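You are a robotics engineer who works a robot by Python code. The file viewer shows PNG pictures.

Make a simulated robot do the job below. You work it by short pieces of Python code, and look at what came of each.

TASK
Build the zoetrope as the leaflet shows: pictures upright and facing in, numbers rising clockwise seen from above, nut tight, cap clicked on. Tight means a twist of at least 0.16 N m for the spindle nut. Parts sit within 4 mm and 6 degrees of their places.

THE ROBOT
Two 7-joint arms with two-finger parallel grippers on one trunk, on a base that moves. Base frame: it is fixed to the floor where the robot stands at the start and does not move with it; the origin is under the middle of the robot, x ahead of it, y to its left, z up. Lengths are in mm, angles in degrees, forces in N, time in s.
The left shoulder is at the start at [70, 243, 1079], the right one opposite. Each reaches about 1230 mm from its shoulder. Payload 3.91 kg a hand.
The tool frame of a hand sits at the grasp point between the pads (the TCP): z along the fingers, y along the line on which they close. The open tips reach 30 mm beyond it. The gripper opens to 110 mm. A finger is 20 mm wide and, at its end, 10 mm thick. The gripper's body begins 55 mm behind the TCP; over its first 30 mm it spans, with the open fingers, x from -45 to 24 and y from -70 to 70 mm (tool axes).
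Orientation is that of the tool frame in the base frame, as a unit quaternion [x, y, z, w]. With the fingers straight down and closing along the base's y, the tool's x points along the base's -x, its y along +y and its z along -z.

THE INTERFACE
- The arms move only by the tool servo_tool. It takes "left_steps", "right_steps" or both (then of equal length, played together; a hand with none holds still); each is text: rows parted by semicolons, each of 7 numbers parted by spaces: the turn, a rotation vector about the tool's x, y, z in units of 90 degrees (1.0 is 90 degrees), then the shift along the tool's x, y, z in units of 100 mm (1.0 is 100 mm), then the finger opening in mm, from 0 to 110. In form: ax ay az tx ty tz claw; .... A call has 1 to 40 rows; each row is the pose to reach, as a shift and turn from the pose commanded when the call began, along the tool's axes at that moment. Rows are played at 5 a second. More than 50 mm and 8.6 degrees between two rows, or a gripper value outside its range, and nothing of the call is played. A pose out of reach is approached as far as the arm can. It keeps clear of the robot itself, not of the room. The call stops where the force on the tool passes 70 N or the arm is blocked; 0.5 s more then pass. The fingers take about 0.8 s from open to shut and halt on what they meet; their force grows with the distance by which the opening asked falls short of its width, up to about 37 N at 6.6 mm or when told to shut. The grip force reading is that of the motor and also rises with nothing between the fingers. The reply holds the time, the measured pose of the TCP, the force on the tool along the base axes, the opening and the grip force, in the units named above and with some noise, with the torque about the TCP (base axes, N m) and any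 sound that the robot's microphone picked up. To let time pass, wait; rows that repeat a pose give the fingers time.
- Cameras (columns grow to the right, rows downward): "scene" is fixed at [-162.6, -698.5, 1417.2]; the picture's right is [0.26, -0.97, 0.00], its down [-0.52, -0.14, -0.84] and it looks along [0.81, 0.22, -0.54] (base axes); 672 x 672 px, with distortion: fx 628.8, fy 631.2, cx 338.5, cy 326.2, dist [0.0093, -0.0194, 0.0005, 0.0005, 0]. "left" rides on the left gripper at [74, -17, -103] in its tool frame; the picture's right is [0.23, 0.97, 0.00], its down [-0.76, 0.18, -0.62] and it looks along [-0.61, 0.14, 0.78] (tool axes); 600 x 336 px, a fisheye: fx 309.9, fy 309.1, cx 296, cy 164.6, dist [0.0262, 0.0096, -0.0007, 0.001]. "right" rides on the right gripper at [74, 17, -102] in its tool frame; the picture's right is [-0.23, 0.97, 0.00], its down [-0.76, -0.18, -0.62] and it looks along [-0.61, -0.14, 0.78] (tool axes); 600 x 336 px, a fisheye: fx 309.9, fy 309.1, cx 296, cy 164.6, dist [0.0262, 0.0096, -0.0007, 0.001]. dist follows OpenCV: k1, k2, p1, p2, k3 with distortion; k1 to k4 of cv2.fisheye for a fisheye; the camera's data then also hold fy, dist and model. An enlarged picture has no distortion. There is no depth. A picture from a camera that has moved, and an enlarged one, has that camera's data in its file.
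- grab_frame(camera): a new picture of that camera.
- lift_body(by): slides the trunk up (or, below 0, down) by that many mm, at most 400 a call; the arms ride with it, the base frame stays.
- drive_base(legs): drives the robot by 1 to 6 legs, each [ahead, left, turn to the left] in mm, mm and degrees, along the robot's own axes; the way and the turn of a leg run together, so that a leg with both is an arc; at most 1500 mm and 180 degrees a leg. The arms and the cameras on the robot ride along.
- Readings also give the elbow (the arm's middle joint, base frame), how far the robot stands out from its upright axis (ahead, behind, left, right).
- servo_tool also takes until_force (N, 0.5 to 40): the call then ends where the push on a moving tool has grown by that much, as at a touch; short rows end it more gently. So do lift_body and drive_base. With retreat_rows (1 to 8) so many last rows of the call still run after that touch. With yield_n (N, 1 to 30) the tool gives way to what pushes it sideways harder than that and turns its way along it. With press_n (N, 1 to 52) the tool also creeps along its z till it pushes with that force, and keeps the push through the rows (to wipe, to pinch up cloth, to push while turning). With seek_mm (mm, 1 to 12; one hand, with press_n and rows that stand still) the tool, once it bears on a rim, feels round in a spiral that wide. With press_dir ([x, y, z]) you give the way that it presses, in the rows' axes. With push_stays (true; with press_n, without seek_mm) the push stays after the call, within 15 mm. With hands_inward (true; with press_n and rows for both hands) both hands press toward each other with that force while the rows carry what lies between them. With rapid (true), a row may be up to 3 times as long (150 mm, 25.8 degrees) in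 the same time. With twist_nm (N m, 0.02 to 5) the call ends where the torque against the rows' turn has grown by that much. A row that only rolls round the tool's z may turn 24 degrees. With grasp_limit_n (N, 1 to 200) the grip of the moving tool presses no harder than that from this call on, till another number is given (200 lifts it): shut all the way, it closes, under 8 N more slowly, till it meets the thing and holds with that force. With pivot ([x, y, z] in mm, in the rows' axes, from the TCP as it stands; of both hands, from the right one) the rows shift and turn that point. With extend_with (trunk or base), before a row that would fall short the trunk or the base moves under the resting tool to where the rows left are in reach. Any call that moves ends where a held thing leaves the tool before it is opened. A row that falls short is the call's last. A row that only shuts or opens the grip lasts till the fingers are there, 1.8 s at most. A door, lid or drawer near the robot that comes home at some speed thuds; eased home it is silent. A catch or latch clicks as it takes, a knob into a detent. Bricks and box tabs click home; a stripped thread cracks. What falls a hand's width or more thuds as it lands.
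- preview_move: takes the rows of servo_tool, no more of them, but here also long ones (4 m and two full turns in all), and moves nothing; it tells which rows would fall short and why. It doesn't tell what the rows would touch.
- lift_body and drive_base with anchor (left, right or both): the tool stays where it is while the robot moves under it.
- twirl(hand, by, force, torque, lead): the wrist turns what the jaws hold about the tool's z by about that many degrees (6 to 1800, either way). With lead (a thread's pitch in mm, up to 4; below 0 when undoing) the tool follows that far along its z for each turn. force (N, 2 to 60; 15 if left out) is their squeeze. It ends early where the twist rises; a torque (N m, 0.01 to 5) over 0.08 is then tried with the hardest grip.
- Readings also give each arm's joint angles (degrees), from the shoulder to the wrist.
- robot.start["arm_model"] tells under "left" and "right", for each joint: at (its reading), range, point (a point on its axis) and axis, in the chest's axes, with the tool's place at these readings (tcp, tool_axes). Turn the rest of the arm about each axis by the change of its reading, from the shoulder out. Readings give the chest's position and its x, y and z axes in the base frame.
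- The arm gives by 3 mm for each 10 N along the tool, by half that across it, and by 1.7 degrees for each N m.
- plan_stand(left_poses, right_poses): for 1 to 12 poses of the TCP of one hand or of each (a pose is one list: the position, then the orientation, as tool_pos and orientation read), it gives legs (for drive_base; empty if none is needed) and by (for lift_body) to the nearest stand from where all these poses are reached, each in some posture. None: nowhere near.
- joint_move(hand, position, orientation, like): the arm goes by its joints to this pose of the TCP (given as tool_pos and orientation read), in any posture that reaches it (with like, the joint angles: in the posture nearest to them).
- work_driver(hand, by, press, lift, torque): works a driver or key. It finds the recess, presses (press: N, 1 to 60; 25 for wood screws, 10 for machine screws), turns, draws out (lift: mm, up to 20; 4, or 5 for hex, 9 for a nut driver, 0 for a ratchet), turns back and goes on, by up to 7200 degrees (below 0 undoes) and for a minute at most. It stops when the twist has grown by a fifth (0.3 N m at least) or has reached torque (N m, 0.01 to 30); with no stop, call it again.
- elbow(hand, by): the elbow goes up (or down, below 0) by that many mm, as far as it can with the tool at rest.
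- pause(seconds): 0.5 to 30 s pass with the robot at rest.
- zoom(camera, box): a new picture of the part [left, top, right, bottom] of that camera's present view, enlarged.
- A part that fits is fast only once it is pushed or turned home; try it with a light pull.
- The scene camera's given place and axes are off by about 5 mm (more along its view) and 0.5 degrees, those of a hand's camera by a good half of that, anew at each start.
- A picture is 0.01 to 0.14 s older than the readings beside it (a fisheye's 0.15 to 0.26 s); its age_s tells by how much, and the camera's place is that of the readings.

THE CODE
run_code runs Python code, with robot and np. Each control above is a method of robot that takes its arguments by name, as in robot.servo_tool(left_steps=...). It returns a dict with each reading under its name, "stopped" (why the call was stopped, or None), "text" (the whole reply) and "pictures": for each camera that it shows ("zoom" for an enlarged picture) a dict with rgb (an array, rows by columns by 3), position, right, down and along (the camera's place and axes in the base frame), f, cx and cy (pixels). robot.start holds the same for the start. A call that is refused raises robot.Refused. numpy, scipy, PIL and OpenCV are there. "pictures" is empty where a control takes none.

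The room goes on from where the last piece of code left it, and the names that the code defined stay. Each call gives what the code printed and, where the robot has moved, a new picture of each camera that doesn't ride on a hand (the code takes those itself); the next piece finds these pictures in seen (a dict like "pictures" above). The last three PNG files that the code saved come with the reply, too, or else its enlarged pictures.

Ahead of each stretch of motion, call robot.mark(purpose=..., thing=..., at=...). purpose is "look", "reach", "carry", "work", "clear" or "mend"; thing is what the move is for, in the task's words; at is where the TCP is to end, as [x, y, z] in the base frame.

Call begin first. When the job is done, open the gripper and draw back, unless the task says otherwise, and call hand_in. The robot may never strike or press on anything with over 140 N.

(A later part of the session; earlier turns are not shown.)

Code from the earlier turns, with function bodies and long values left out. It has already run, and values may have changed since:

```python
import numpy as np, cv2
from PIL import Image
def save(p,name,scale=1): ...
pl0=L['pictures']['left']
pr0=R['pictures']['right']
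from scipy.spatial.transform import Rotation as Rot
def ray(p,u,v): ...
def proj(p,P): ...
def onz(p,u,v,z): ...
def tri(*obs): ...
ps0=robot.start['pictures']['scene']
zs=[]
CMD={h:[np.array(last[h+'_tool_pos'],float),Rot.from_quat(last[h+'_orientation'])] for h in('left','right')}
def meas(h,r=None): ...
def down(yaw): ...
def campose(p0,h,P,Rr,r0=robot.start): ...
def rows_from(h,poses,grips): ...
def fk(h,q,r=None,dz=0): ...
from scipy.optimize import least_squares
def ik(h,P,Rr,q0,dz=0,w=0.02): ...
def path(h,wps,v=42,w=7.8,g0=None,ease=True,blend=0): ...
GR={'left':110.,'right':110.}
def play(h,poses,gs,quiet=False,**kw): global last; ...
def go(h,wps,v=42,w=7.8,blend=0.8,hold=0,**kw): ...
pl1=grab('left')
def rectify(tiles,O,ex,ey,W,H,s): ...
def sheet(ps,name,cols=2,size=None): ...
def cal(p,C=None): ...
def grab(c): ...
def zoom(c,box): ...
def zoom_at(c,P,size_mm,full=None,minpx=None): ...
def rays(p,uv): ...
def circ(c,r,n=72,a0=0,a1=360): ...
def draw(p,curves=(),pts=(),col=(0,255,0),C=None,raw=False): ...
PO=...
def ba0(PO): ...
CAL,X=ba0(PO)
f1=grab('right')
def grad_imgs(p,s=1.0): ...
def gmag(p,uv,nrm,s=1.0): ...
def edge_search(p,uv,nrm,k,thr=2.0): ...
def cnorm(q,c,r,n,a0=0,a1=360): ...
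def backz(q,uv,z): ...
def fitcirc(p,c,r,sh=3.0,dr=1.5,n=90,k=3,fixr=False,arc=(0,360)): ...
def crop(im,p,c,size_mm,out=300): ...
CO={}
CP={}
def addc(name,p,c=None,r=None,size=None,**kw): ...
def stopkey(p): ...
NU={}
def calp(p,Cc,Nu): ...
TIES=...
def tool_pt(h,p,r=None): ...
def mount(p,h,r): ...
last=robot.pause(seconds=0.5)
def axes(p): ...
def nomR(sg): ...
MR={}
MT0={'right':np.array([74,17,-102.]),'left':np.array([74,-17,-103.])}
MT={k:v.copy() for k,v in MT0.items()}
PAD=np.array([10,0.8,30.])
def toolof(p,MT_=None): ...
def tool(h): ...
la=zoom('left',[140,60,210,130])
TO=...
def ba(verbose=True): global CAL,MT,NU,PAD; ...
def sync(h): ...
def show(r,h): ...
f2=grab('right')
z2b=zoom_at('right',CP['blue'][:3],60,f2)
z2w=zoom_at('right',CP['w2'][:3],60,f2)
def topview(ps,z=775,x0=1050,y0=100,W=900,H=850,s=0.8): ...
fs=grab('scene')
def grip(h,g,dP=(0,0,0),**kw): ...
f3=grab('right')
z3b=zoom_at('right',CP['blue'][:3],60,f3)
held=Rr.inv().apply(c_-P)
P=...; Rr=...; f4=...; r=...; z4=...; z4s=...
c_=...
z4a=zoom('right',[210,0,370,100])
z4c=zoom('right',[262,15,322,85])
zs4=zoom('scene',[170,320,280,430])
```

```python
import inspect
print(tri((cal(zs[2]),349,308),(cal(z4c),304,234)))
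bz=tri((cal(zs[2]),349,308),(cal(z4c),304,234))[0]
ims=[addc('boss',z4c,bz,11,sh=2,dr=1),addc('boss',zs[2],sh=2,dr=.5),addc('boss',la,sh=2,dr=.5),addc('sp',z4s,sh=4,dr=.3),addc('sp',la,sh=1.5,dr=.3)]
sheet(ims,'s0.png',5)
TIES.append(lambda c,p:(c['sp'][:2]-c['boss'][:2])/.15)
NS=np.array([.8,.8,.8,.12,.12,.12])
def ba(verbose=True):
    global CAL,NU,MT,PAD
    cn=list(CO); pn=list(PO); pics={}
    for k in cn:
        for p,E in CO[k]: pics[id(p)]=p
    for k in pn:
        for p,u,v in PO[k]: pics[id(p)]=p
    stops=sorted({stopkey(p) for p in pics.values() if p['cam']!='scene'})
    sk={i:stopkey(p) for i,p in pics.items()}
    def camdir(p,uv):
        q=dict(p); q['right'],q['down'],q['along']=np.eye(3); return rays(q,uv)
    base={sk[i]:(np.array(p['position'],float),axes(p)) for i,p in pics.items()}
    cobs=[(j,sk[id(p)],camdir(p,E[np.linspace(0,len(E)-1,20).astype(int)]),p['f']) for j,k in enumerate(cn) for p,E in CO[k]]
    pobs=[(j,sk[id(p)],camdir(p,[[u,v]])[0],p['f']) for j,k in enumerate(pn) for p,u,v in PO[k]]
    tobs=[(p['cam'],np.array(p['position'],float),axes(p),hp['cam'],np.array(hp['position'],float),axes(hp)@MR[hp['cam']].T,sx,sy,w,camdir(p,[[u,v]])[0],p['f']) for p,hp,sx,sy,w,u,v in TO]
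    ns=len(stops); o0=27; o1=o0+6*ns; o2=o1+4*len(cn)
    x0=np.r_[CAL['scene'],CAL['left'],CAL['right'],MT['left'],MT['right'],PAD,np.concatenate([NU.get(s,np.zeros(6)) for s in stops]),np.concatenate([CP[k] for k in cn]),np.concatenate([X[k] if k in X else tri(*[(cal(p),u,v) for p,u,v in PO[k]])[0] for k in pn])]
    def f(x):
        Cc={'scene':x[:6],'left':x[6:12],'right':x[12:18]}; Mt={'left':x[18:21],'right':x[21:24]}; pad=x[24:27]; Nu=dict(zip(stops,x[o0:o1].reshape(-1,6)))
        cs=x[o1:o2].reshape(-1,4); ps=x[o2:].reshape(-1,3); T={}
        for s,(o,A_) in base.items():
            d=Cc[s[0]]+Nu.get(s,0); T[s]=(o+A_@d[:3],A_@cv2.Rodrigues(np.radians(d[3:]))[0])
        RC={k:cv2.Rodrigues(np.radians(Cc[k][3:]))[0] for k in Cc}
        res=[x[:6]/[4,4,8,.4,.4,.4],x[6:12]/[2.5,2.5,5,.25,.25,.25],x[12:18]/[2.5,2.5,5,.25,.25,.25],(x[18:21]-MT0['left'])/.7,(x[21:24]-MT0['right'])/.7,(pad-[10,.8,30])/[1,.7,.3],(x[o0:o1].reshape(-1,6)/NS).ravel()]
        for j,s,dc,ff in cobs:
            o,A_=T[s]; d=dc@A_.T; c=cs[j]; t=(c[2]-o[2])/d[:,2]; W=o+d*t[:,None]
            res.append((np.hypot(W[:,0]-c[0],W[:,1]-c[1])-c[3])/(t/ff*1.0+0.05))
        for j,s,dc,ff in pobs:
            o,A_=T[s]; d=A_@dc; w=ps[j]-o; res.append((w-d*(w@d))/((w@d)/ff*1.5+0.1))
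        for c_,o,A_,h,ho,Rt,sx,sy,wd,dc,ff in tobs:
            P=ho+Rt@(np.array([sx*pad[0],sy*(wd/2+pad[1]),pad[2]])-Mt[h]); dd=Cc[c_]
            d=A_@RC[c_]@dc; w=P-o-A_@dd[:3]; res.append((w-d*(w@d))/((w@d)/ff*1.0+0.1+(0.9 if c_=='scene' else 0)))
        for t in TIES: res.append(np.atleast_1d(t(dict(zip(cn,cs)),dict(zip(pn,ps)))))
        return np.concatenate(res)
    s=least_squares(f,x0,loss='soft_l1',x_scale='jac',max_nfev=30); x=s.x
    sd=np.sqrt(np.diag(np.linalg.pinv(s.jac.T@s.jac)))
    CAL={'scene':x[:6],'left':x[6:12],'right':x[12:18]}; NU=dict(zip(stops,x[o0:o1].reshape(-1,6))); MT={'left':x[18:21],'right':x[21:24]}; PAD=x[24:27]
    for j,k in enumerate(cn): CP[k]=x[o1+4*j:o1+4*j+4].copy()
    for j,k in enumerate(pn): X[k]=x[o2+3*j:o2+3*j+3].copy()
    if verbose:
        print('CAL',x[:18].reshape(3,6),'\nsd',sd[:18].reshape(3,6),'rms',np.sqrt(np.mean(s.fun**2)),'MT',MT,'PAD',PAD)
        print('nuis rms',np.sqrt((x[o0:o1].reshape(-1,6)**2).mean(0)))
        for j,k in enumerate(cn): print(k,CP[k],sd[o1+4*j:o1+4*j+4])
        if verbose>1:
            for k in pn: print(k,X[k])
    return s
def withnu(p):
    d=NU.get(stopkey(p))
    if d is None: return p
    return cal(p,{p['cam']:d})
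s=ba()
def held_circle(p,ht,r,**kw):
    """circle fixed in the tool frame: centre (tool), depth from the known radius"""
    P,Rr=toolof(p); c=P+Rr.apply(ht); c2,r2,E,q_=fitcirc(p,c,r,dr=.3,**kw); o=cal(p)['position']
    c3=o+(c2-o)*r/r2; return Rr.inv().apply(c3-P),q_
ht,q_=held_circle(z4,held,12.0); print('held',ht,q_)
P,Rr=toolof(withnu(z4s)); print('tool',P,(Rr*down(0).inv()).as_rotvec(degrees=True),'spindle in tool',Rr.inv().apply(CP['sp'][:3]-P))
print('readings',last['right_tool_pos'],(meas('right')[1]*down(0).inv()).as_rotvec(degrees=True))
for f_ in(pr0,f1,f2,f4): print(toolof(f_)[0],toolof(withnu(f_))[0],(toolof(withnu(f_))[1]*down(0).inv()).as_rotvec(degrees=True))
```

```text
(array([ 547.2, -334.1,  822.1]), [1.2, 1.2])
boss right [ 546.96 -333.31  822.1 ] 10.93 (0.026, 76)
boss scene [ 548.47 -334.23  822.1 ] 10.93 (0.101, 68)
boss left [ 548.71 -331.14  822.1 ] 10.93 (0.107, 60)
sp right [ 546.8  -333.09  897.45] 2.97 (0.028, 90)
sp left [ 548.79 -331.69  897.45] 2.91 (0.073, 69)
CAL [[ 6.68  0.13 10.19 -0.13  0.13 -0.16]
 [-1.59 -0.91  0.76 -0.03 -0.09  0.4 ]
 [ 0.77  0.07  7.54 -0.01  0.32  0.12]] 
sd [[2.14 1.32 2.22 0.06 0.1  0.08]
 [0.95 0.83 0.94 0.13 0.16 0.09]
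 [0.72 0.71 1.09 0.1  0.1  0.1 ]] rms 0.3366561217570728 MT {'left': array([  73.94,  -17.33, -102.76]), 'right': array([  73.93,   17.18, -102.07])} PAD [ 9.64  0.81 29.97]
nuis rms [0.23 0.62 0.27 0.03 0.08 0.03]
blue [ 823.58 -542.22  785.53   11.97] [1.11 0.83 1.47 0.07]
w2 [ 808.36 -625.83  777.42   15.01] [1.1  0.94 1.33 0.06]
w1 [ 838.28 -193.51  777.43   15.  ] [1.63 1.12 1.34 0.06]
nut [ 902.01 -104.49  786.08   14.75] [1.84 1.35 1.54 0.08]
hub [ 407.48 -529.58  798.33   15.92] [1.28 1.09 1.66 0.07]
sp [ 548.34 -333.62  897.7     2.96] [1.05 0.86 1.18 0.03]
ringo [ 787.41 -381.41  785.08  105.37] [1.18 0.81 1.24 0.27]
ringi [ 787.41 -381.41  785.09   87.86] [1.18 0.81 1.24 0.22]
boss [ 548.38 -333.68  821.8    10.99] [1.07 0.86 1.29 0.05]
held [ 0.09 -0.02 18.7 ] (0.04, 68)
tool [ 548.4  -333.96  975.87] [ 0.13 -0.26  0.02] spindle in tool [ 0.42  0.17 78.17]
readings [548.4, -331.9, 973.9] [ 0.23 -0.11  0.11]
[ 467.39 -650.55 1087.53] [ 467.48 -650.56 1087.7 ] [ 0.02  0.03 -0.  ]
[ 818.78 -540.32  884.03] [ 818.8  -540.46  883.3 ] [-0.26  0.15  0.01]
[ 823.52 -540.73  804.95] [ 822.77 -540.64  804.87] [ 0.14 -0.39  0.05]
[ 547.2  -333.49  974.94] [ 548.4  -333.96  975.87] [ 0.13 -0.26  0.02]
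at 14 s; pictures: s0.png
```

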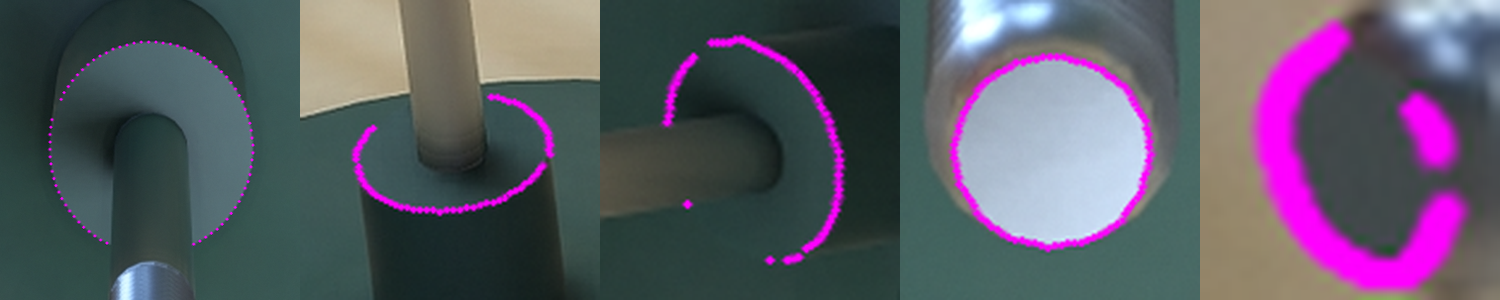

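```python
def rel(h,dP,g=None,v=25,dR=None,**kw):
    P,Rr=CMD[h]; return go(h,[(P+np.array(dP,float),(dR*Rr if dR is not None else Rr),GR[h] if g is None else g)],v=v,**kw)
def fix_on(p,name,**kw):
    """tool pose corrected so that the known circle lies where the picture shows it"""
    c,r_,E,q_=fitcirc(p,CP[name][:3],CP[name][3],dr=.2,**kw); P,Rr=toolof(p)
    return P+CP[name][:3]-c,Rr,r_,q_
ht=np.array([-.2,-.1,19.2]); hb=ht+[0,0,14]
d=CP['sp'][:3]+[0,0,4]-(P+Rr.apply(hb)); print(d)
p_before=np.array(last['right_tool_pos'])
r=rel('right',d); print(np.array(r['right_tool_pos'])-p_before,(meas('right')[1]*down(0).inv()).as_rotvec(degrees=True))
f5=grab('right'); z5=zoom_at('right',CP['boss'][:3],45,f5); z5b=zoom_at('right',CP['sp'][:3],50,f5)
P,Rr,r_,q_=fix_on(z5,'boss'); print(P,r_,q_,'bore - tip',P+Rr.apply(hb)-CP['sp'][:3])
sheet([z5,z5b,zoom('scene',[170,290,280,400])],'s0.png',3)
```

```text
[ -0.41   0.37 -40.97]
right t 15.5 pos [ 548.34 -332.96  935.5 ] err [-0.3   0.58  1.47] roterr [ 0.09 -0.22  0.05] F [0.9, 1.0, -0.5]  T [0.03, 0.0, -0.02] w 23.0 gf 17.3 stop None 
[ -0.4  -0.8 -39.8] [ 0.23 -0.11  0.11]
[ 547.83 -333.24  935.5 ] 10.914394655654569 (0.022, 74) bore - tip [-0.18  0.33  4.6 ]
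at 16 s; pictures: scene
```

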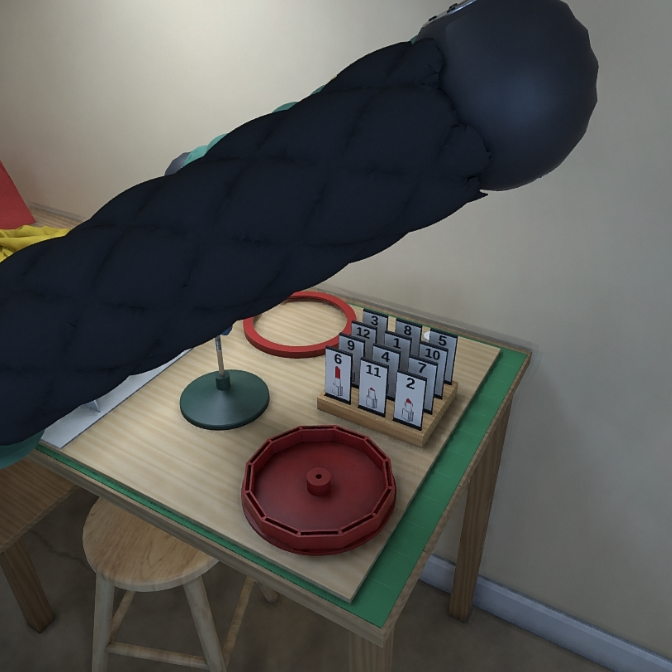

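```python
_n=[0]
def out(ps,cols=3):
    _n[0]+=1; sheet(ps,f'o{_n[0]}.png',cols)
def slide(h,dP,f=5,step=5,g=None,first=None,**kw):
    P,Rr=CMD[h]; dP=np.array(dP,float); N=int(np.ceil(np.linalg.norm(dP)/step)); off=np.zeros(3) if first is None else np.array(first,float)
    poses=[(P+off+dP*(i+1)/N,Rr) for i in range(N)]
    r=play(h,poses,[GR[h] if g is None else g]*N,until_force=f,**kw)
    if r['stopped']: sync(h)
    return r
r=slide('right',[0,0,-83],f=6,first=[0.2,-0.3,0]); print(r['text'])
f6=grab('right'); out([zoom_at('right',tool('right')[0]-[0,0,10],70,f6),zoom('scene',[170,310,280,420])])
```

```text
right t 16.6 pos [ 548.79 -332.59  928.97] err [-0.06  1.26 77.94] roterr [ 0.11 -0.13  0.08] F [-0.8, -0.9, -0.4]  T [-0.02, -0.02, 0.02] w 23.0 gf 17.7 stop stopped in row 3 (right hand): the force on the tool changed by as much as was asked; the commanded pose now lies on the row's line, as far along as the tool got ["stopped in row 3 (right hand): the force on the tool changed by as much as was asked; the commanded pose now lies on the row's line, as far along as the tool got"]
time_s: 16.6
left_tool_pos: [468.2, 102.3, 1258.7]
left_orientation: [0.069, 0.972, -0.207, -0.087]
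left_wrist_force: [0.7, 0.5, -0.4]
left_torque: [-0.02, 0.01, 0.0]
left_width: 110.0
left_grip_force: 0.1
left_joint angles: [103.7, 46.7, -59.1, 124.0, -44.7, 93.1, -97.0]
left_elbow: [449.8, 613.6, 1192.2]
right_tool_pos: [548.2, -332.3, 928.1]
right_orientation: [-0.001, 1.0, 0.003, 0.001]
right_wrist_force: [-0.8, -0.9, -0.4]
right_torque: [-0.02, -0.02, 0.02]
right_width: 23.0
right_grip_force: 17.7
right_joint angles: [-30.7, 122.4, 25.8, 133.6, 104.6, -64.5, 56.0]
right_elbow: [255.0, -691.4, 1325.3]
right joints allow a turn about the tool's z of: [130.0, -230.0]
trunk travel left (down, up): [-525.0, 415.0]
robot x, y, heading: [0.6, -0.4, -0.1]
stands out: [613.0, 270.0, 706.0, 790.0]
chest position: [8.5, -0.9, 1079.1]
chest axes: [[1.0, 0.0, -0.0076], [0.0, 1.0, 0.001], [0.0076, -0.001, 1.0]]
stopped in row 3 (right hand): the force on the tool changed by as much as was asked; the commanded pose now lies on the row's line, as far along as the tool got
at 17 s; pictures: scene
```

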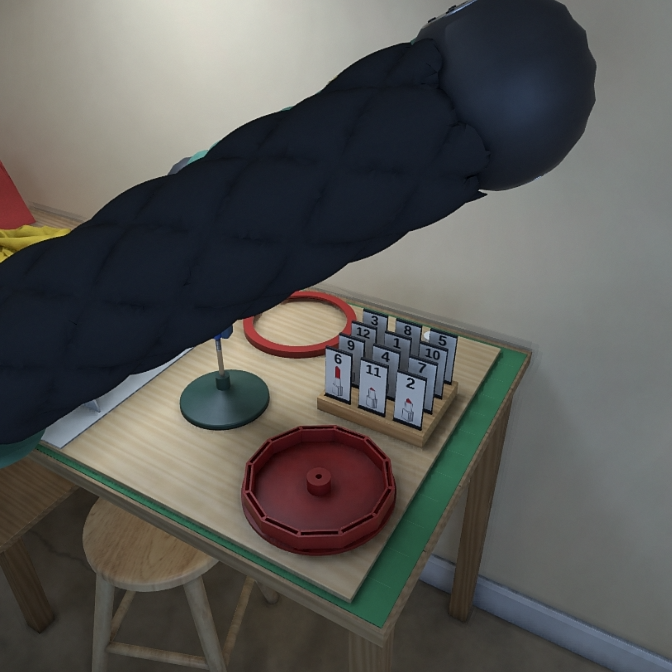

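View /workdir/runs/start0/o1.png

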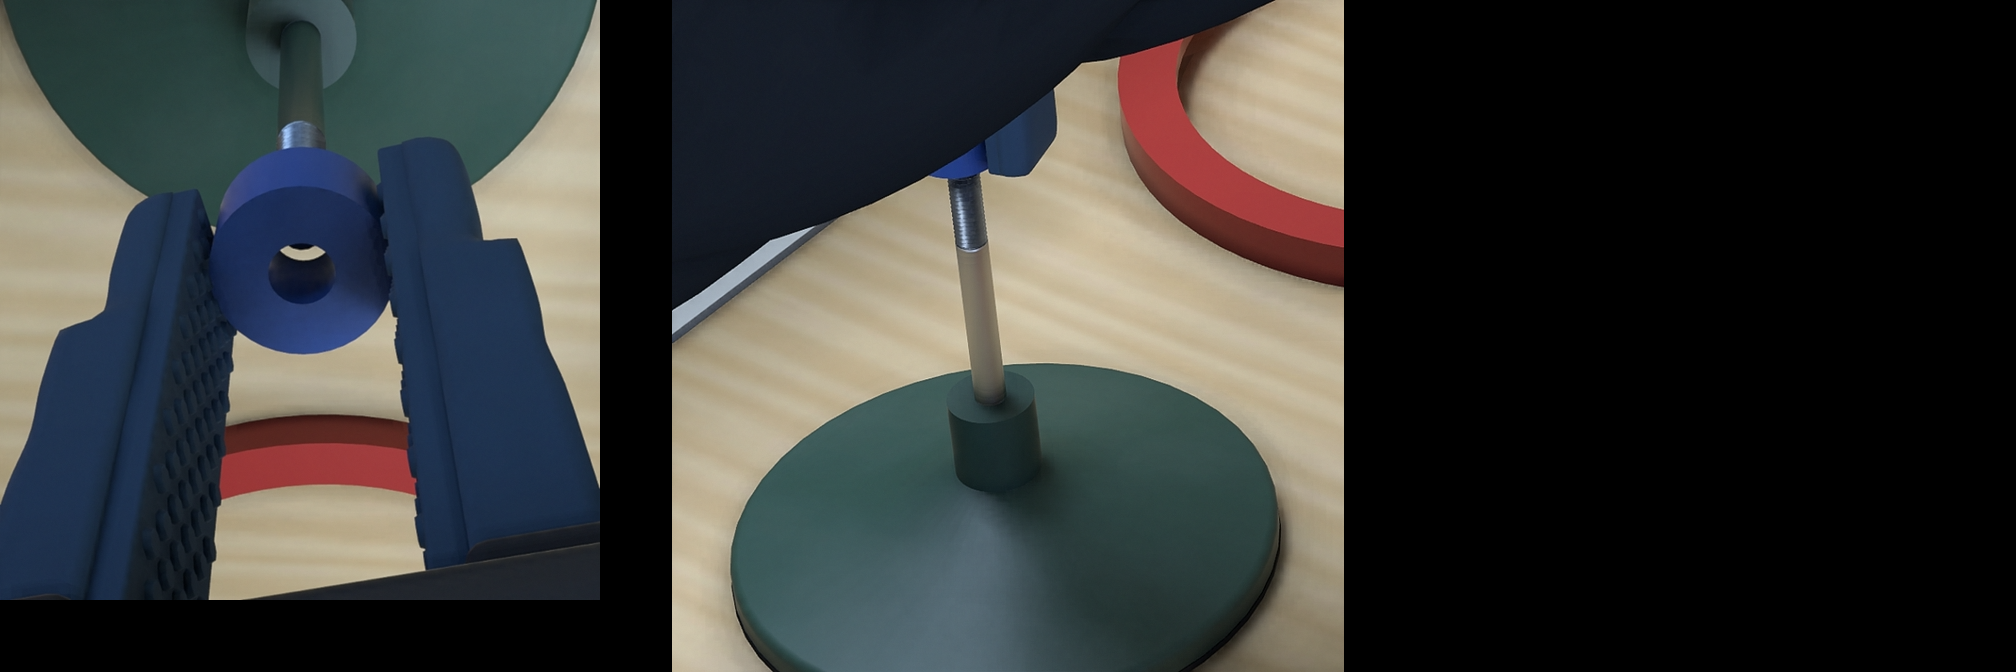

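```python
import os; print(os.getcwd(), os.listdir('.'))
z6=zoom_at('right',CP['boss'][:3],45,f6); P,Rr,r_,q_=fix_on(z6,'boss'); print(P,r_,q_,'bore - tip',P+Rr.apply(hb)-CP['sp'][:3])
z6b=zoom_at('right',P+Rr.apply(ht),40,f6); print(held_circle(z6b,ht,12.0))
out([z6,z6b])
```

```text
/workdir/runs/start0 ['l1.png', 'now.json', '.link', 's0.png', 'r1.png', 'leaf.png', '.new', '.mark', 'z0.png', '.shown', 's2.png', 'z1.png', 's1.png', 'o1.png', 'l0.png', 'leafB.png', 'printed.txt', 'pics', 'z2.png', 'leafA.png', 'r0.png']
[ 547.63 -333.07  928.97] 10.972873259037016 (0.024, 75) bore - tip [-0.43  0.52 -1.93]
(array([-2.55, -0.74, 21.16]), (0.027, 41))
at 17 s; pictures: o2.png
```

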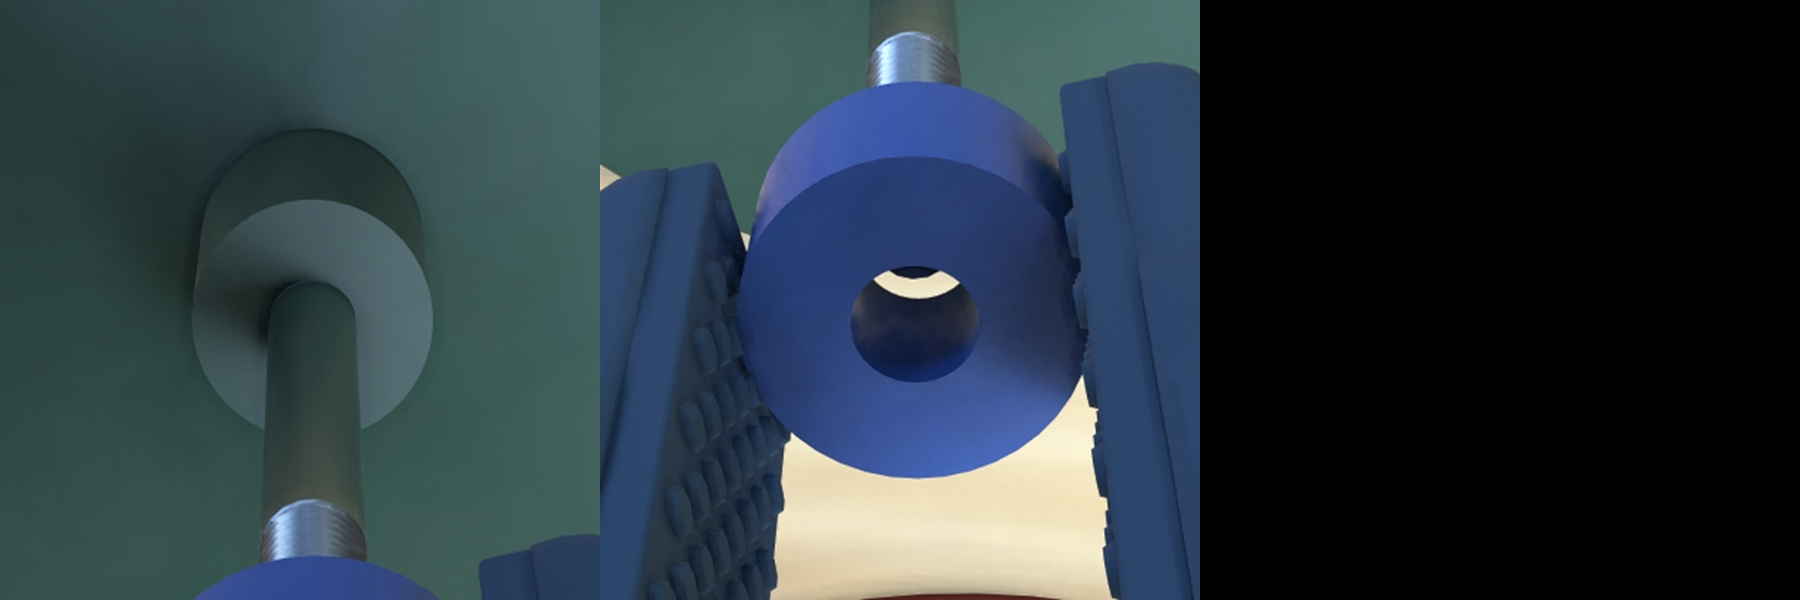

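```python
def toolcam(p):
    """the picture with its camera expressed in the tool frame"""
    q=cal(p); P,Rr=toolof(p); o=dict(q); o['position']=Rr.inv().apply(q['position']-P)
    for k in('right','down','along'): o[k]=Rr.inv().apply(q[k])
    return o
def ringpts(x,spec,n=60):
    Rm=Rot.from_rotvec([x[3],x[4],0],degrees=True); out_=[]
    for r_,dz,a0,a1 in spec:
        m=max(8,int(n*(a1-a0)/360)); out_.append((x[:3]+Rm.apply(circ([0,0,dz],r_,m,a0,a1)),x[:3]+Rm.apply(circ([0,0,dz],r_,m,a0+.1,a1+.1))))
    return np.vstack([o[0] for o in out_]),np.vstack([o[1] for o in out_])
def fitmodel(p,q,model,x0,ks=(12,8,5,3,2),prior=None,thr=1.0):
    x=np.array(x0,float)
    for k in ks:
        P1,P2=model(x); uv=proj(q,P1); t=proj(q,P2)-uv; nr=np.c_[t[:,1],-t[:,0]]; nr/=np.linalg.norm(nr,axis=1,keepdims=True)
        E,ok=edge_search(p,uv,nr,k,thr)
        def f(y):
            r_=((proj(q,model(y)[0])-E)*nr).sum(1)[ok]
            return r_ if prior is None else np.r_[r_,prior(y)]
        s=least_squares(f,x,loss='cauchy',f_scale=max(.6,k/4)); x=s.x
    r_=s.fun[:ok.sum()]; inl=np.abs(r_)<1.2
    return x,(round(float(np.sqrt(np.mean(r_[inl]**2))),2),int(inl.sum()),len(ok))
spec=[(11.96,0,0,360),(4.32,0,0,360),(11.96,14,-50,50),(4.32,14,150,210)]
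ims=[]
for p,x0 in((z4,[0,0,19,0,0]),(z5b,[0,0,19,0,0]),(z6b,[0,0,19,0,-8])):
    q=toolcam(p); x,q_=fitmodel(p,q,lambda x:ringpts(x,spec),x0); print(x,q_,'bottom',x[:3]+Rot.from_rotvec([x[3],x[4],0],degrees=True).apply([0,0,14]))
    q['rgb']=p['rgb']; ims.append(draw(q,[ringpts(x,spec)[0]],raw=True))
print('tip in tool',Rr.inv().apply(CP['sp'][:3]-P))
q=toolcam(z6b); ims.append(draw(q,[circ(Rr.inv().apply(CP['sp'][:3]-P),2.96,36)],raw=True))
out(ims,2)
```

```text
[ 0.2   0.01 18.56  0.39  0.15] (0.34, 120, 146) bottom [ 0.23 -0.09 32.56]
[ 0.07 -0.06 18.83  0.48  0.23] (0.31, 122, 146) bottom [ 0.13 -0.18 32.83]
[ 0.79 -0.01 17.47  0.61 -5.49] (0.34, 123, 146) bottom [-0.55 -0.16 31.41]
tip in tool [-0.63 -0.62 31.27]
at 17 s; pictures: o3.png
```

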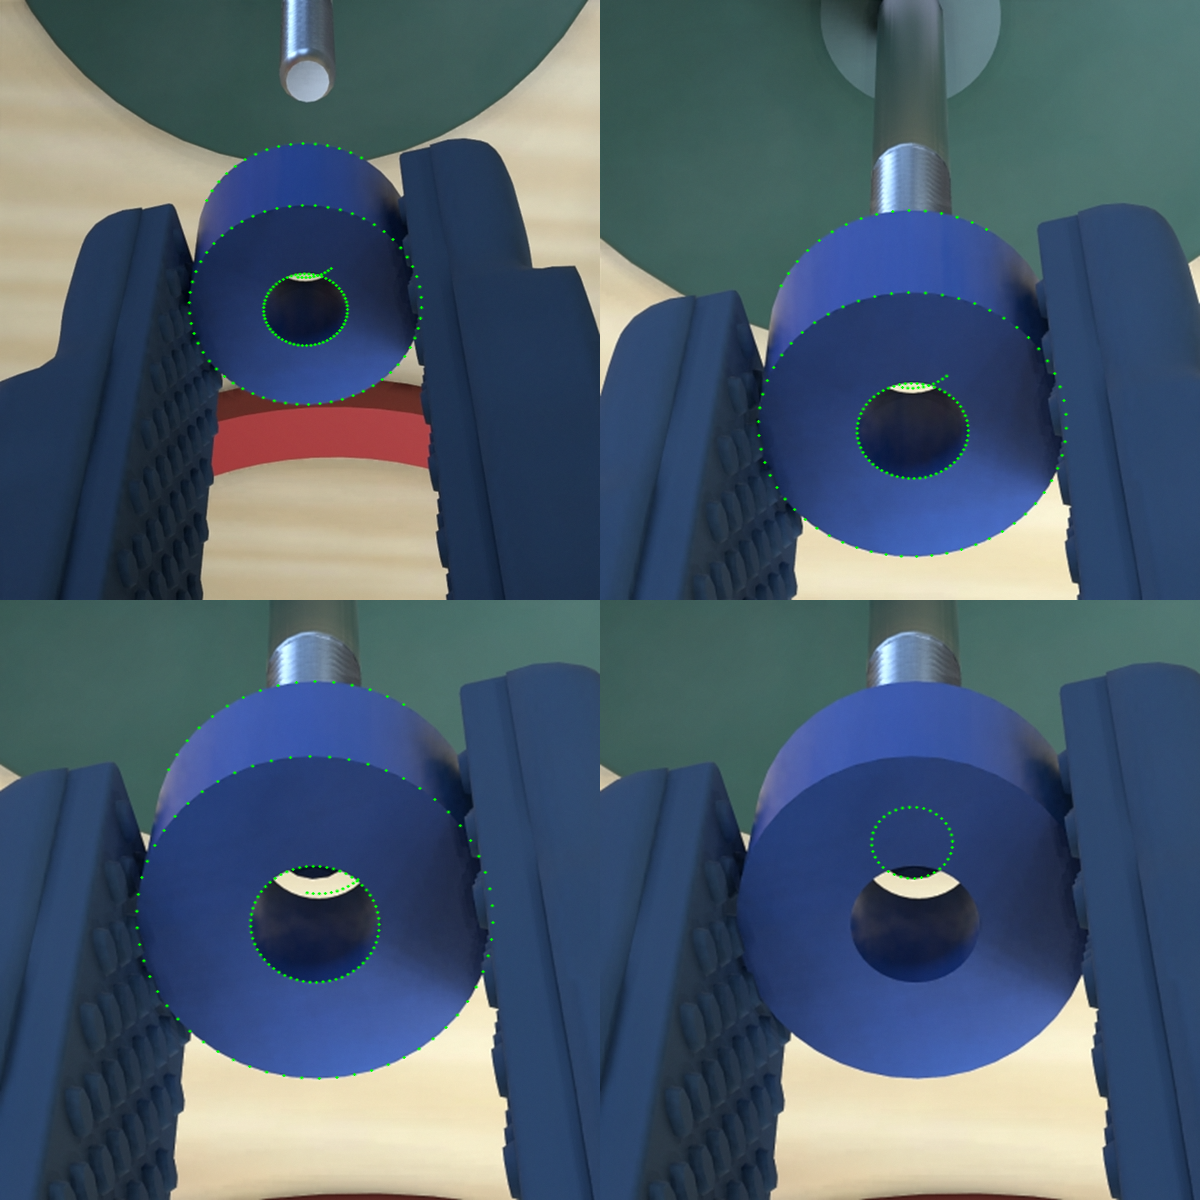

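```python
robot.mark(purpose='mend',thing='blue spacer',at=[548,-334,930])
P0_,R0_=CMD['right']
Rpart=Rr*Rot.from_rotvec([x[3],x[4],0],degrees=True)
def upright(Rp):
    zz=Rp.apply([0,0,1]); ax=np.cross(zz,[0,0,-1]); s_=np.linalg.norm(ax)
    return Rot.from_rotvec(ax/max(s_,1e-9)*np.arcsin(s_))
dR=upright(Rpart); print(dR.as_rotvec(degrees=True))
hb=np.array([-0.55,-0.16,31.41]); piv=P0_+R0_.apply(hb)+[0.1,-0.5,0.3]
R1=dR*R0_; P1=piv-R1.apply(hb)
poses=[]
for t in(.3,.7,1):
    Rt=Rot.from_rotvec(dR.as_rotvec()*t)*R0_; poses.append((piv-Rt.apply(hb),Rt))
r=play('right',poses,[0]*3,grasp_limit_n=200)
f7=grab('right'); z7=zoom_at('right',CP['boss'][:3],45,f7); P,Rr,r_,q_=fix_on(z7,'boss'); z7b=zoom_at('right',P+Rr.apply(ht),40,f7)
x,q2=fitmodel(z7b,toolcam(z7b),lambda x:ringpts(x,spec[:3]),x); hb=x[:3]+Rot.from_rotvec([x[3],x[4],0],degrees=True).apply([0,0,14])
print(x,q2,r_,'bore-tip',P+Rr.apply(hb)-CP['sp'][:3],'tilt',upright(Rr*Rot.from_rotvec([x[3],x[4],0],degrees=True)).as_rotvec(degrees=True))
out([z7,z7b],2)
```

```text
[0.5  5.62 0.  ]
right t 17.5 pos [ 550.85 -333.22  928.05] err [-1.11  0.14 -1.12] roterr [ 0.01 -0.1   0.11] F [0.5, 0.1, -0.8]  T [-0.04, 0.01, 0.02] w 22.8 gf 35.0 stop None 
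[ 0.86  0.03 17.35  0.63 -5.45] (0.33, 117, 136) 10.898252786321914 bore-tip [ 1.44 -1.   -0.83] tilt [0.   0.06 0.  ]
at 18 s; pictures: scene, o4.png
```

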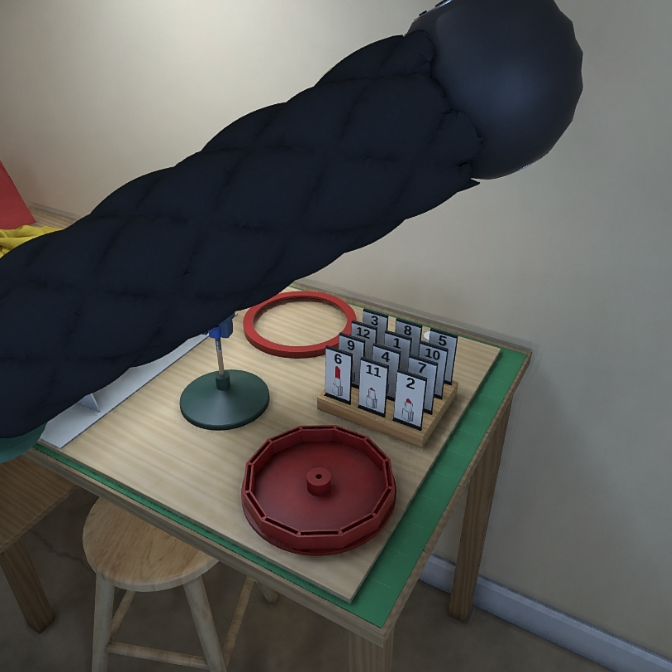

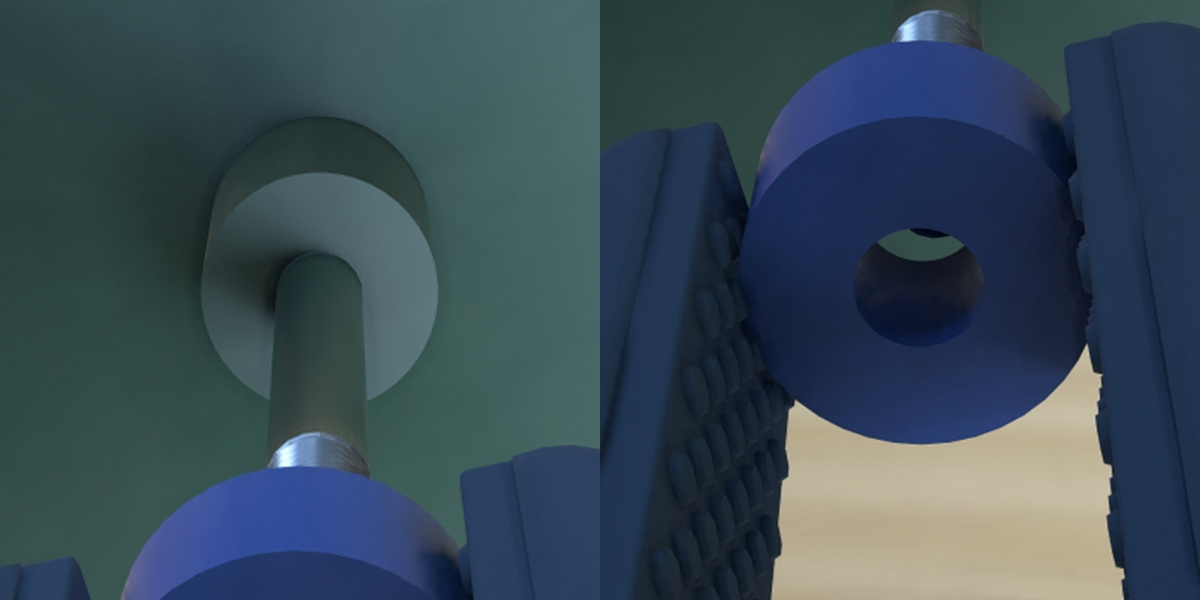

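```python
def seek(h,press=8,mm=3,off=(0,0,0),nrows=2,dirn=(0,0,-1),**kw):
    P,Rr=CMD[h]; pd=Rr.inv().apply(dirn).tolist()
    try: r=play(h,[(P+np.array(off,float),Rr)]*nrows,[GR[h]]*nrows,press_n=press,seek_mm=mm,press_dir=pd,**kw)
    except robot.Refused as ex:
        print('refused',ex); CMD[h]=[P,Rr]; r=play(h,[(P,Rr)]*nrows,[GR[h]]*nrows,press_n=press,seek_mm=mm,press_dir=pd,**kw)
    sync(h); return r
robot.mark(purpose='carry',thing='blue spacer',at=[551,-333,853])
r=seek('right',8,3,off=[-0.7,0.7,0]); print(r['text'].split('chest axes')[1])
f8=grab('right'); out([zoom_at('right',tool('right')[0]-[0,0,15],70,f8),zoom('scene',[170,310,280,420])])
```

```text
right t 30.5 pos [ 552.24 -332.51  853.1 ] err [  0.97   0.15 -76.08] roterr [-0.41  0.42  0.04] F [-0.8, -2.3, 2.3] [0.7, -0.42, 3.14] T [-0.07, 0.02, 0.02] w 22.8 gf 35.4 stop stopped in row 2 (right hand): it sank and bears again, or is held from two sides; the commanded pose is now the measured one ['stopped in row 2 (right hand): it sank and bears again, or is held from two sides; the commanded pose is now the measured one']
: [[1.0, 0.0004, -0.0077], [-0.0004, 1.0, 0.0008], [0.0077, -0.0008, 1.0]]
stopped in row 2 (right hand): it sank and bears again, or is held from two sides; the commanded pose is now the measured one
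at 30 s; pictures: scene
```

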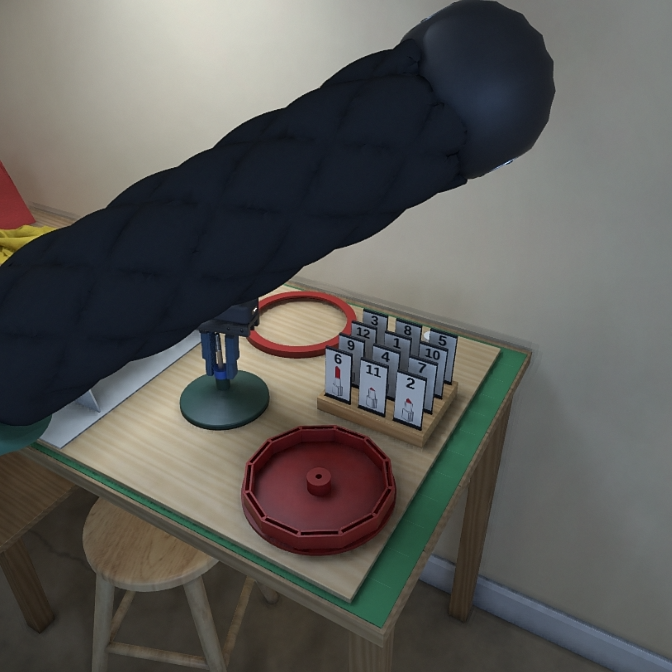

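```python
def out(ps,cols=3):
    _n[0]+=1; nm=f'o{_n[0]}.png'; sheet(ps,nm,cols); im=Image.open(nm)
    if max(im.size)>1900: k=1900/max(im.size); im.resize((int(im.width*k),int(im.height*k)),Image.LANCZOS).save(nm)
zz=zoom('scene',[170,310,280,420])
P,Rr=CMD['right']
robot.mark(purpose='clear',thing='blue spacer',at=[P[0],P[1],945])
po,gs=path('right',[(P+[0,0,95],Rr,42)],v=30,g0=40)
r=play('right',[(P,Rr)]+po,[40]+gs)
zz2=zoom('scene',[170,310,280,420])
robot.mark(purpose='reach',thing='washer',at=[808,-626,803])
r=go('right',[([590,-390,975],down(0),44),([722,-585,965],down(0),48)],blend=1)
f9=grab('right'); out([zz,zz2,zoom('right',[150,0,450,200])])
```

```text
right t 33.2 pos [ 552.18 -333.07  946.94] err [-0.05 -0.56 -1.15] roterr [ 0.22 -0.01  0.11] F [-0.5, 0.9, -0.6]  T [0.0, -0.02, -0.02] w 41.8 gf 0.1 stop None 
right t 35.5 pos [ 720.54 -585.91  962.39] err [-1.46 -0.91 -2.61] roterr [-0.03 -0.27 -0.21] F [-0.6, 0.9, -0.5]  T [0.02, -0.02, -0.01] w 47.9 gf 0.2 stop None
at 36 s; pictures: scene, o6.png
```

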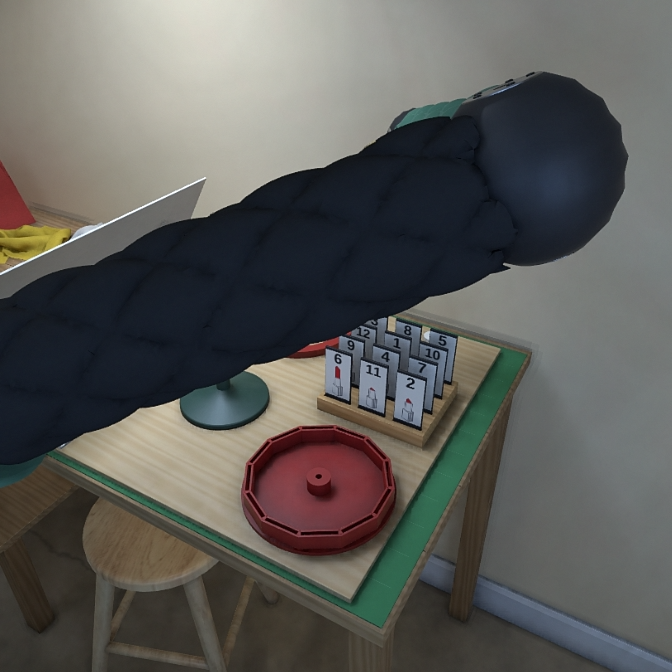

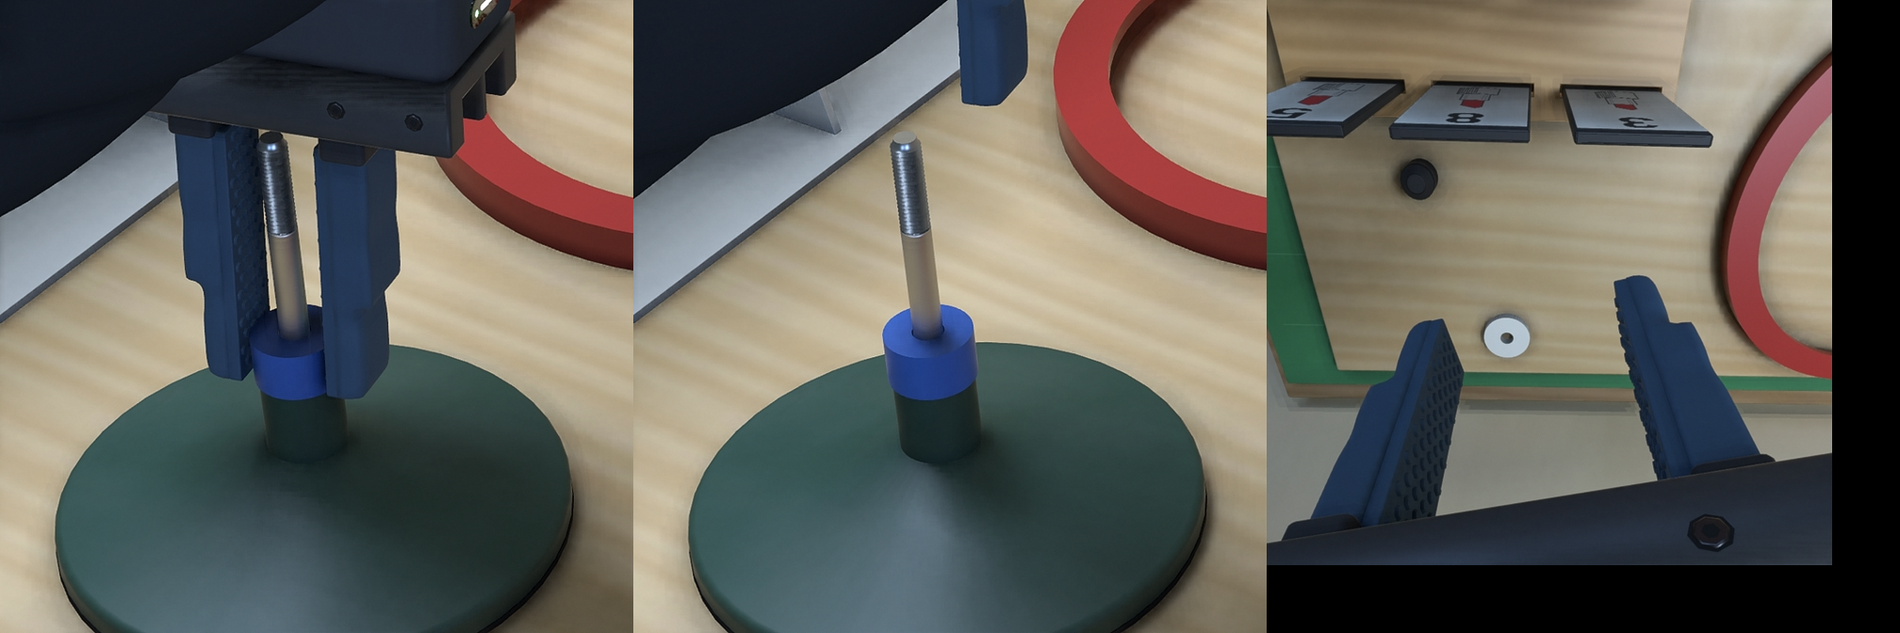

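```python
cp0=onz(cal(f9),150+152*300/565,178*300/565,785); print(cp0)
z9c=zoom_at('right',cp0,50,f9); z9w=zoom_at('right',CP['w2'][:3],50,f9); z9r=zoom('right',[370,10,600,220])
z9k=[zoom('right',[120,20,230,100]),zoom('right',[200,20,310,100]),zoom('right',[290,20,400,100])]
addc('w2',z9w); addc('ringo',z9r,sh=3,n=180); addc('ringi',z9r,sh=3,n=180)
out([z9c,z9r,z9w]+z9k)
```

```text
[ 764.26 -658.73  785.  ]
w2 right [ 808.42 -626.11  777.42] 15.02 (0.042, 89)
ringo right [ 787.41 -382.18  785.08] 105.18 (0.189, 176)
ringi right [ 787.44 -382.07  785.09] 87.71 (0.187, 170)
at 36 s; pictures: o7.png
```

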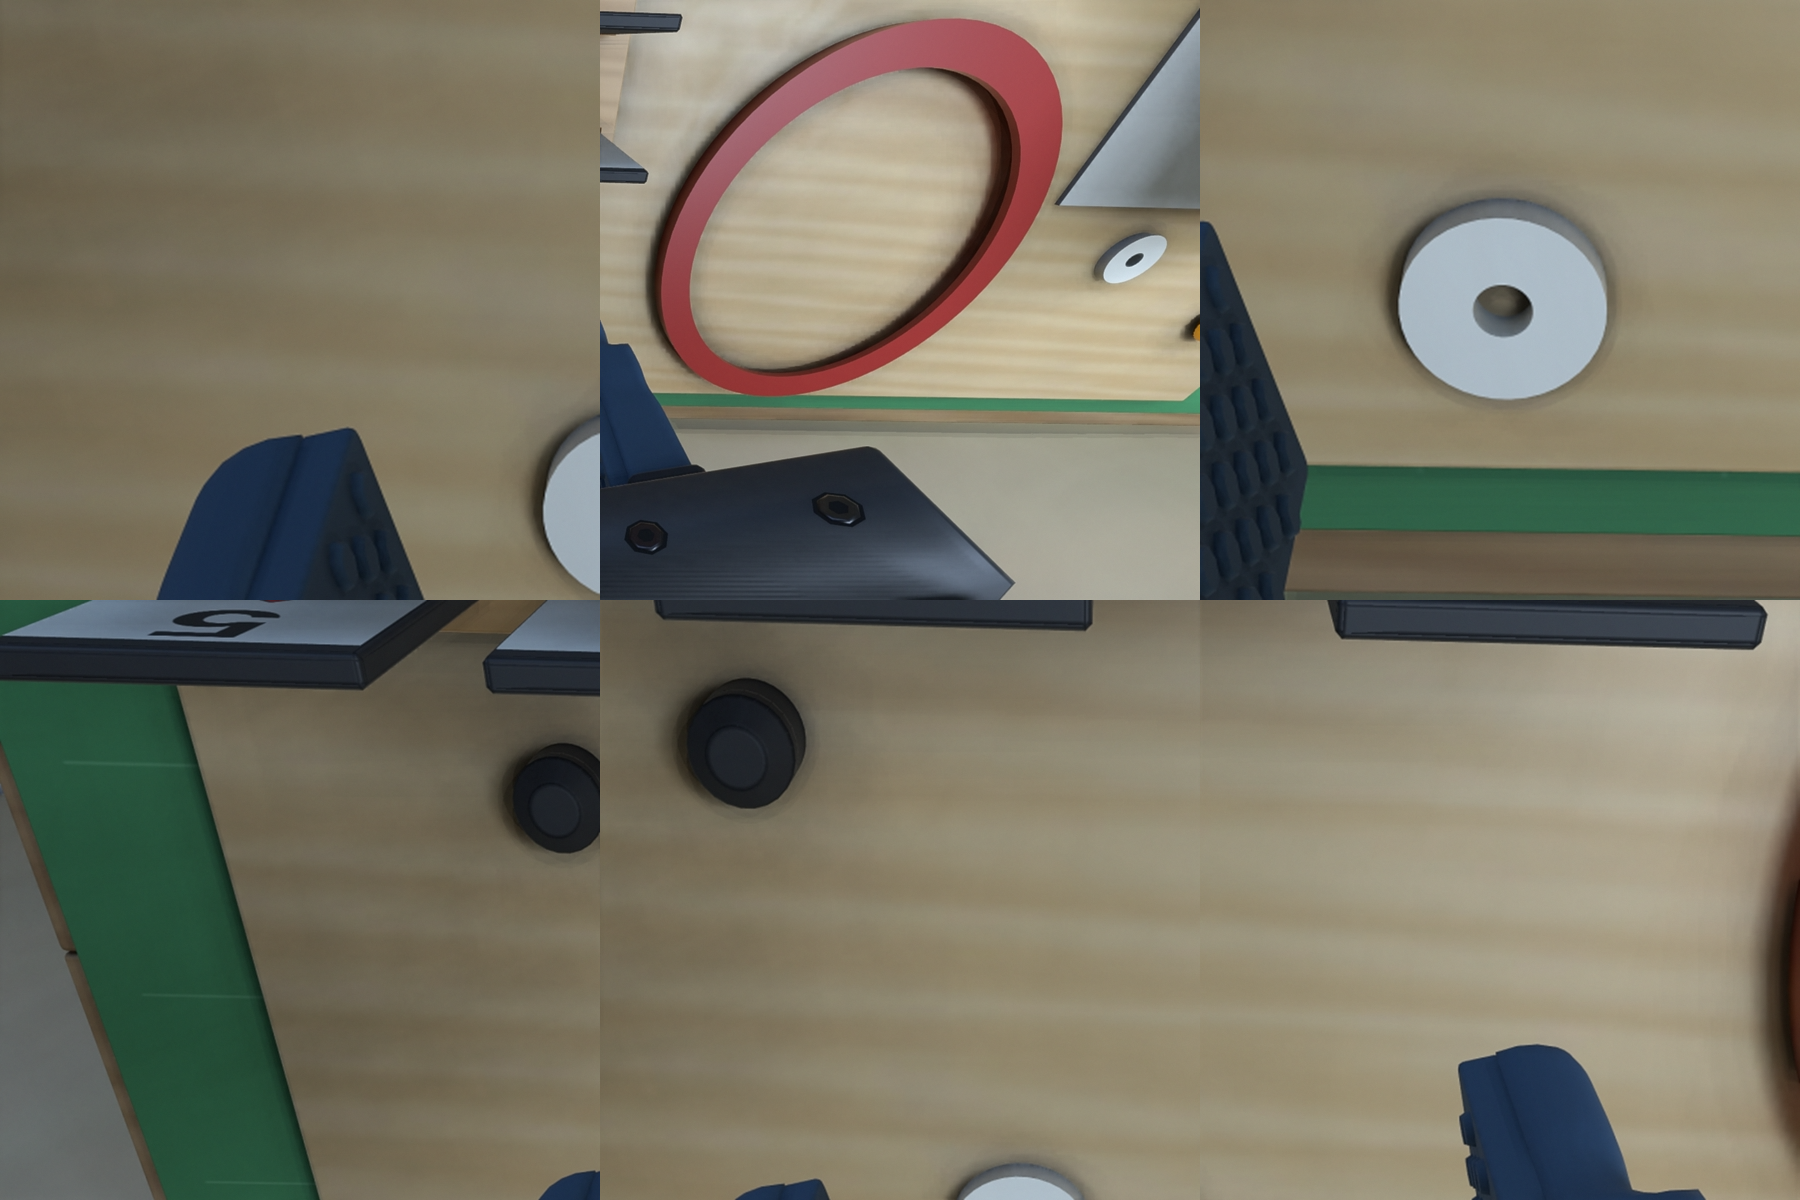

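```python
cp0=onz(cal(z9k[1]),137,160,790); print(cp0)
z9c=zoom_at('right',cp0,40,f9)
z9t=[zoom('right',[130,0,230,100]),zoom('right',[205,0,305,100]),zoom('right',[295,0,395,100])]
addc('w1',z9r); ba()
P,Rr=toolof(withnu(f9)); CMD['right']=[P,Rr]; print(P)
T=np.array([*CP['w2'][:2],CP['w2'][2]-6+30+4])
r=go('right',[([T[0]-10,T[1]+5,925],down(0),46),([T[0],T[1],850],down(0),44),(T,down(0),42,18)],blend=1)
f10=grab('right'); z10=zoom_at('right',CP['w2'][:3],50,f10)
specw=[(15.0,0,0,360),(4.32,0,0,360),(15,6,-50,50)]
x,q_=fitmodel(z10,toolcam(z10),lambda x:ringpts(x,specw),[0,0,28,0,0],ks=(30,20,12,8,5,3,2)); print(x,q_)
z10c=None
out([z9c,draw(toolcam(z10),[ringpts(x,specw)[0]],raw=True),f10]+z9t)
```

```text
[ 703.16 -644.18  790.  ]
w1 right [ 838.85 -195.1   777.43] 14.96 (0.139, 90)
CAL [[ 6.39  0.1  10.62 -0.13  0.14 -0.13]
 [-1.6  -0.91  0.78 -0.03 -0.1   0.4 ]
 [ 0.7   0.08  7.53  0.01  0.35  0.12]] 
sd [[2.11 1.31 2.1  0.06 0.1  0.08]
 [0.94 0.83 0.94 0.13 0.16 0.09]
 [0.7  0.71 1.08 0.1  0.09 0.09]] rms 0.32424236760932174 MT {'left': array([  73.97,  -17.31, -102.76]), 'right': array([  73.9 ,   17.16, -102.08])} PAD [ 9.64  0.81 29.97]
nuis rms [0.22 0.63 0.29 0.03 0.07 0.04]
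blue [ 823.53 -542.12  785.38   11.96] [1.06 0.79 1.39 0.07]
w2 [ 808.41 -625.78  777.14   15.02] [1.05 0.88 1.26 0.05]
w1 [ 838.92 -193.32  777.12   15.01] [1.34 1.04 1.26 0.05]
nut [ 902.31 -104.53  786.02   14.75] [1.82 1.34 1.53 0.08]
hub [ 407.44 -529.41  798.49   15.91] [1.27 1.06 1.63 0.07]
sp [ 548.36 -333.63  897.79    2.96] [1.05 0.85 1.17 0.03]
ringo [ 787.11 -381.51  785.31  105.28] [1.05 0.78 1.16 0.24]
ringi [ 787.11 -381.51  785.31   87.79] [1.05 0.78 1.16 0.21]
boss [ 548.4  -333.66  821.93   10.98] [1.06 0.86 1.27 0.05]
[ 720.35 -585.77  962.61]
right t 37.8 pos [ 810.41 -624.8   805.28] err [2.   0.98 0.14] roterr [-0.07  0.12  0.45] F [0.3, -0.8, 0.4]  T [0.01, 0.0, 0.0] w 42.1 gf 0.1 stop None 
[ 3.19 -1.57 26.91  0.06 -0.24] (0.34, 129, 136)
at 38 s; pictures: scene, o8.png
```

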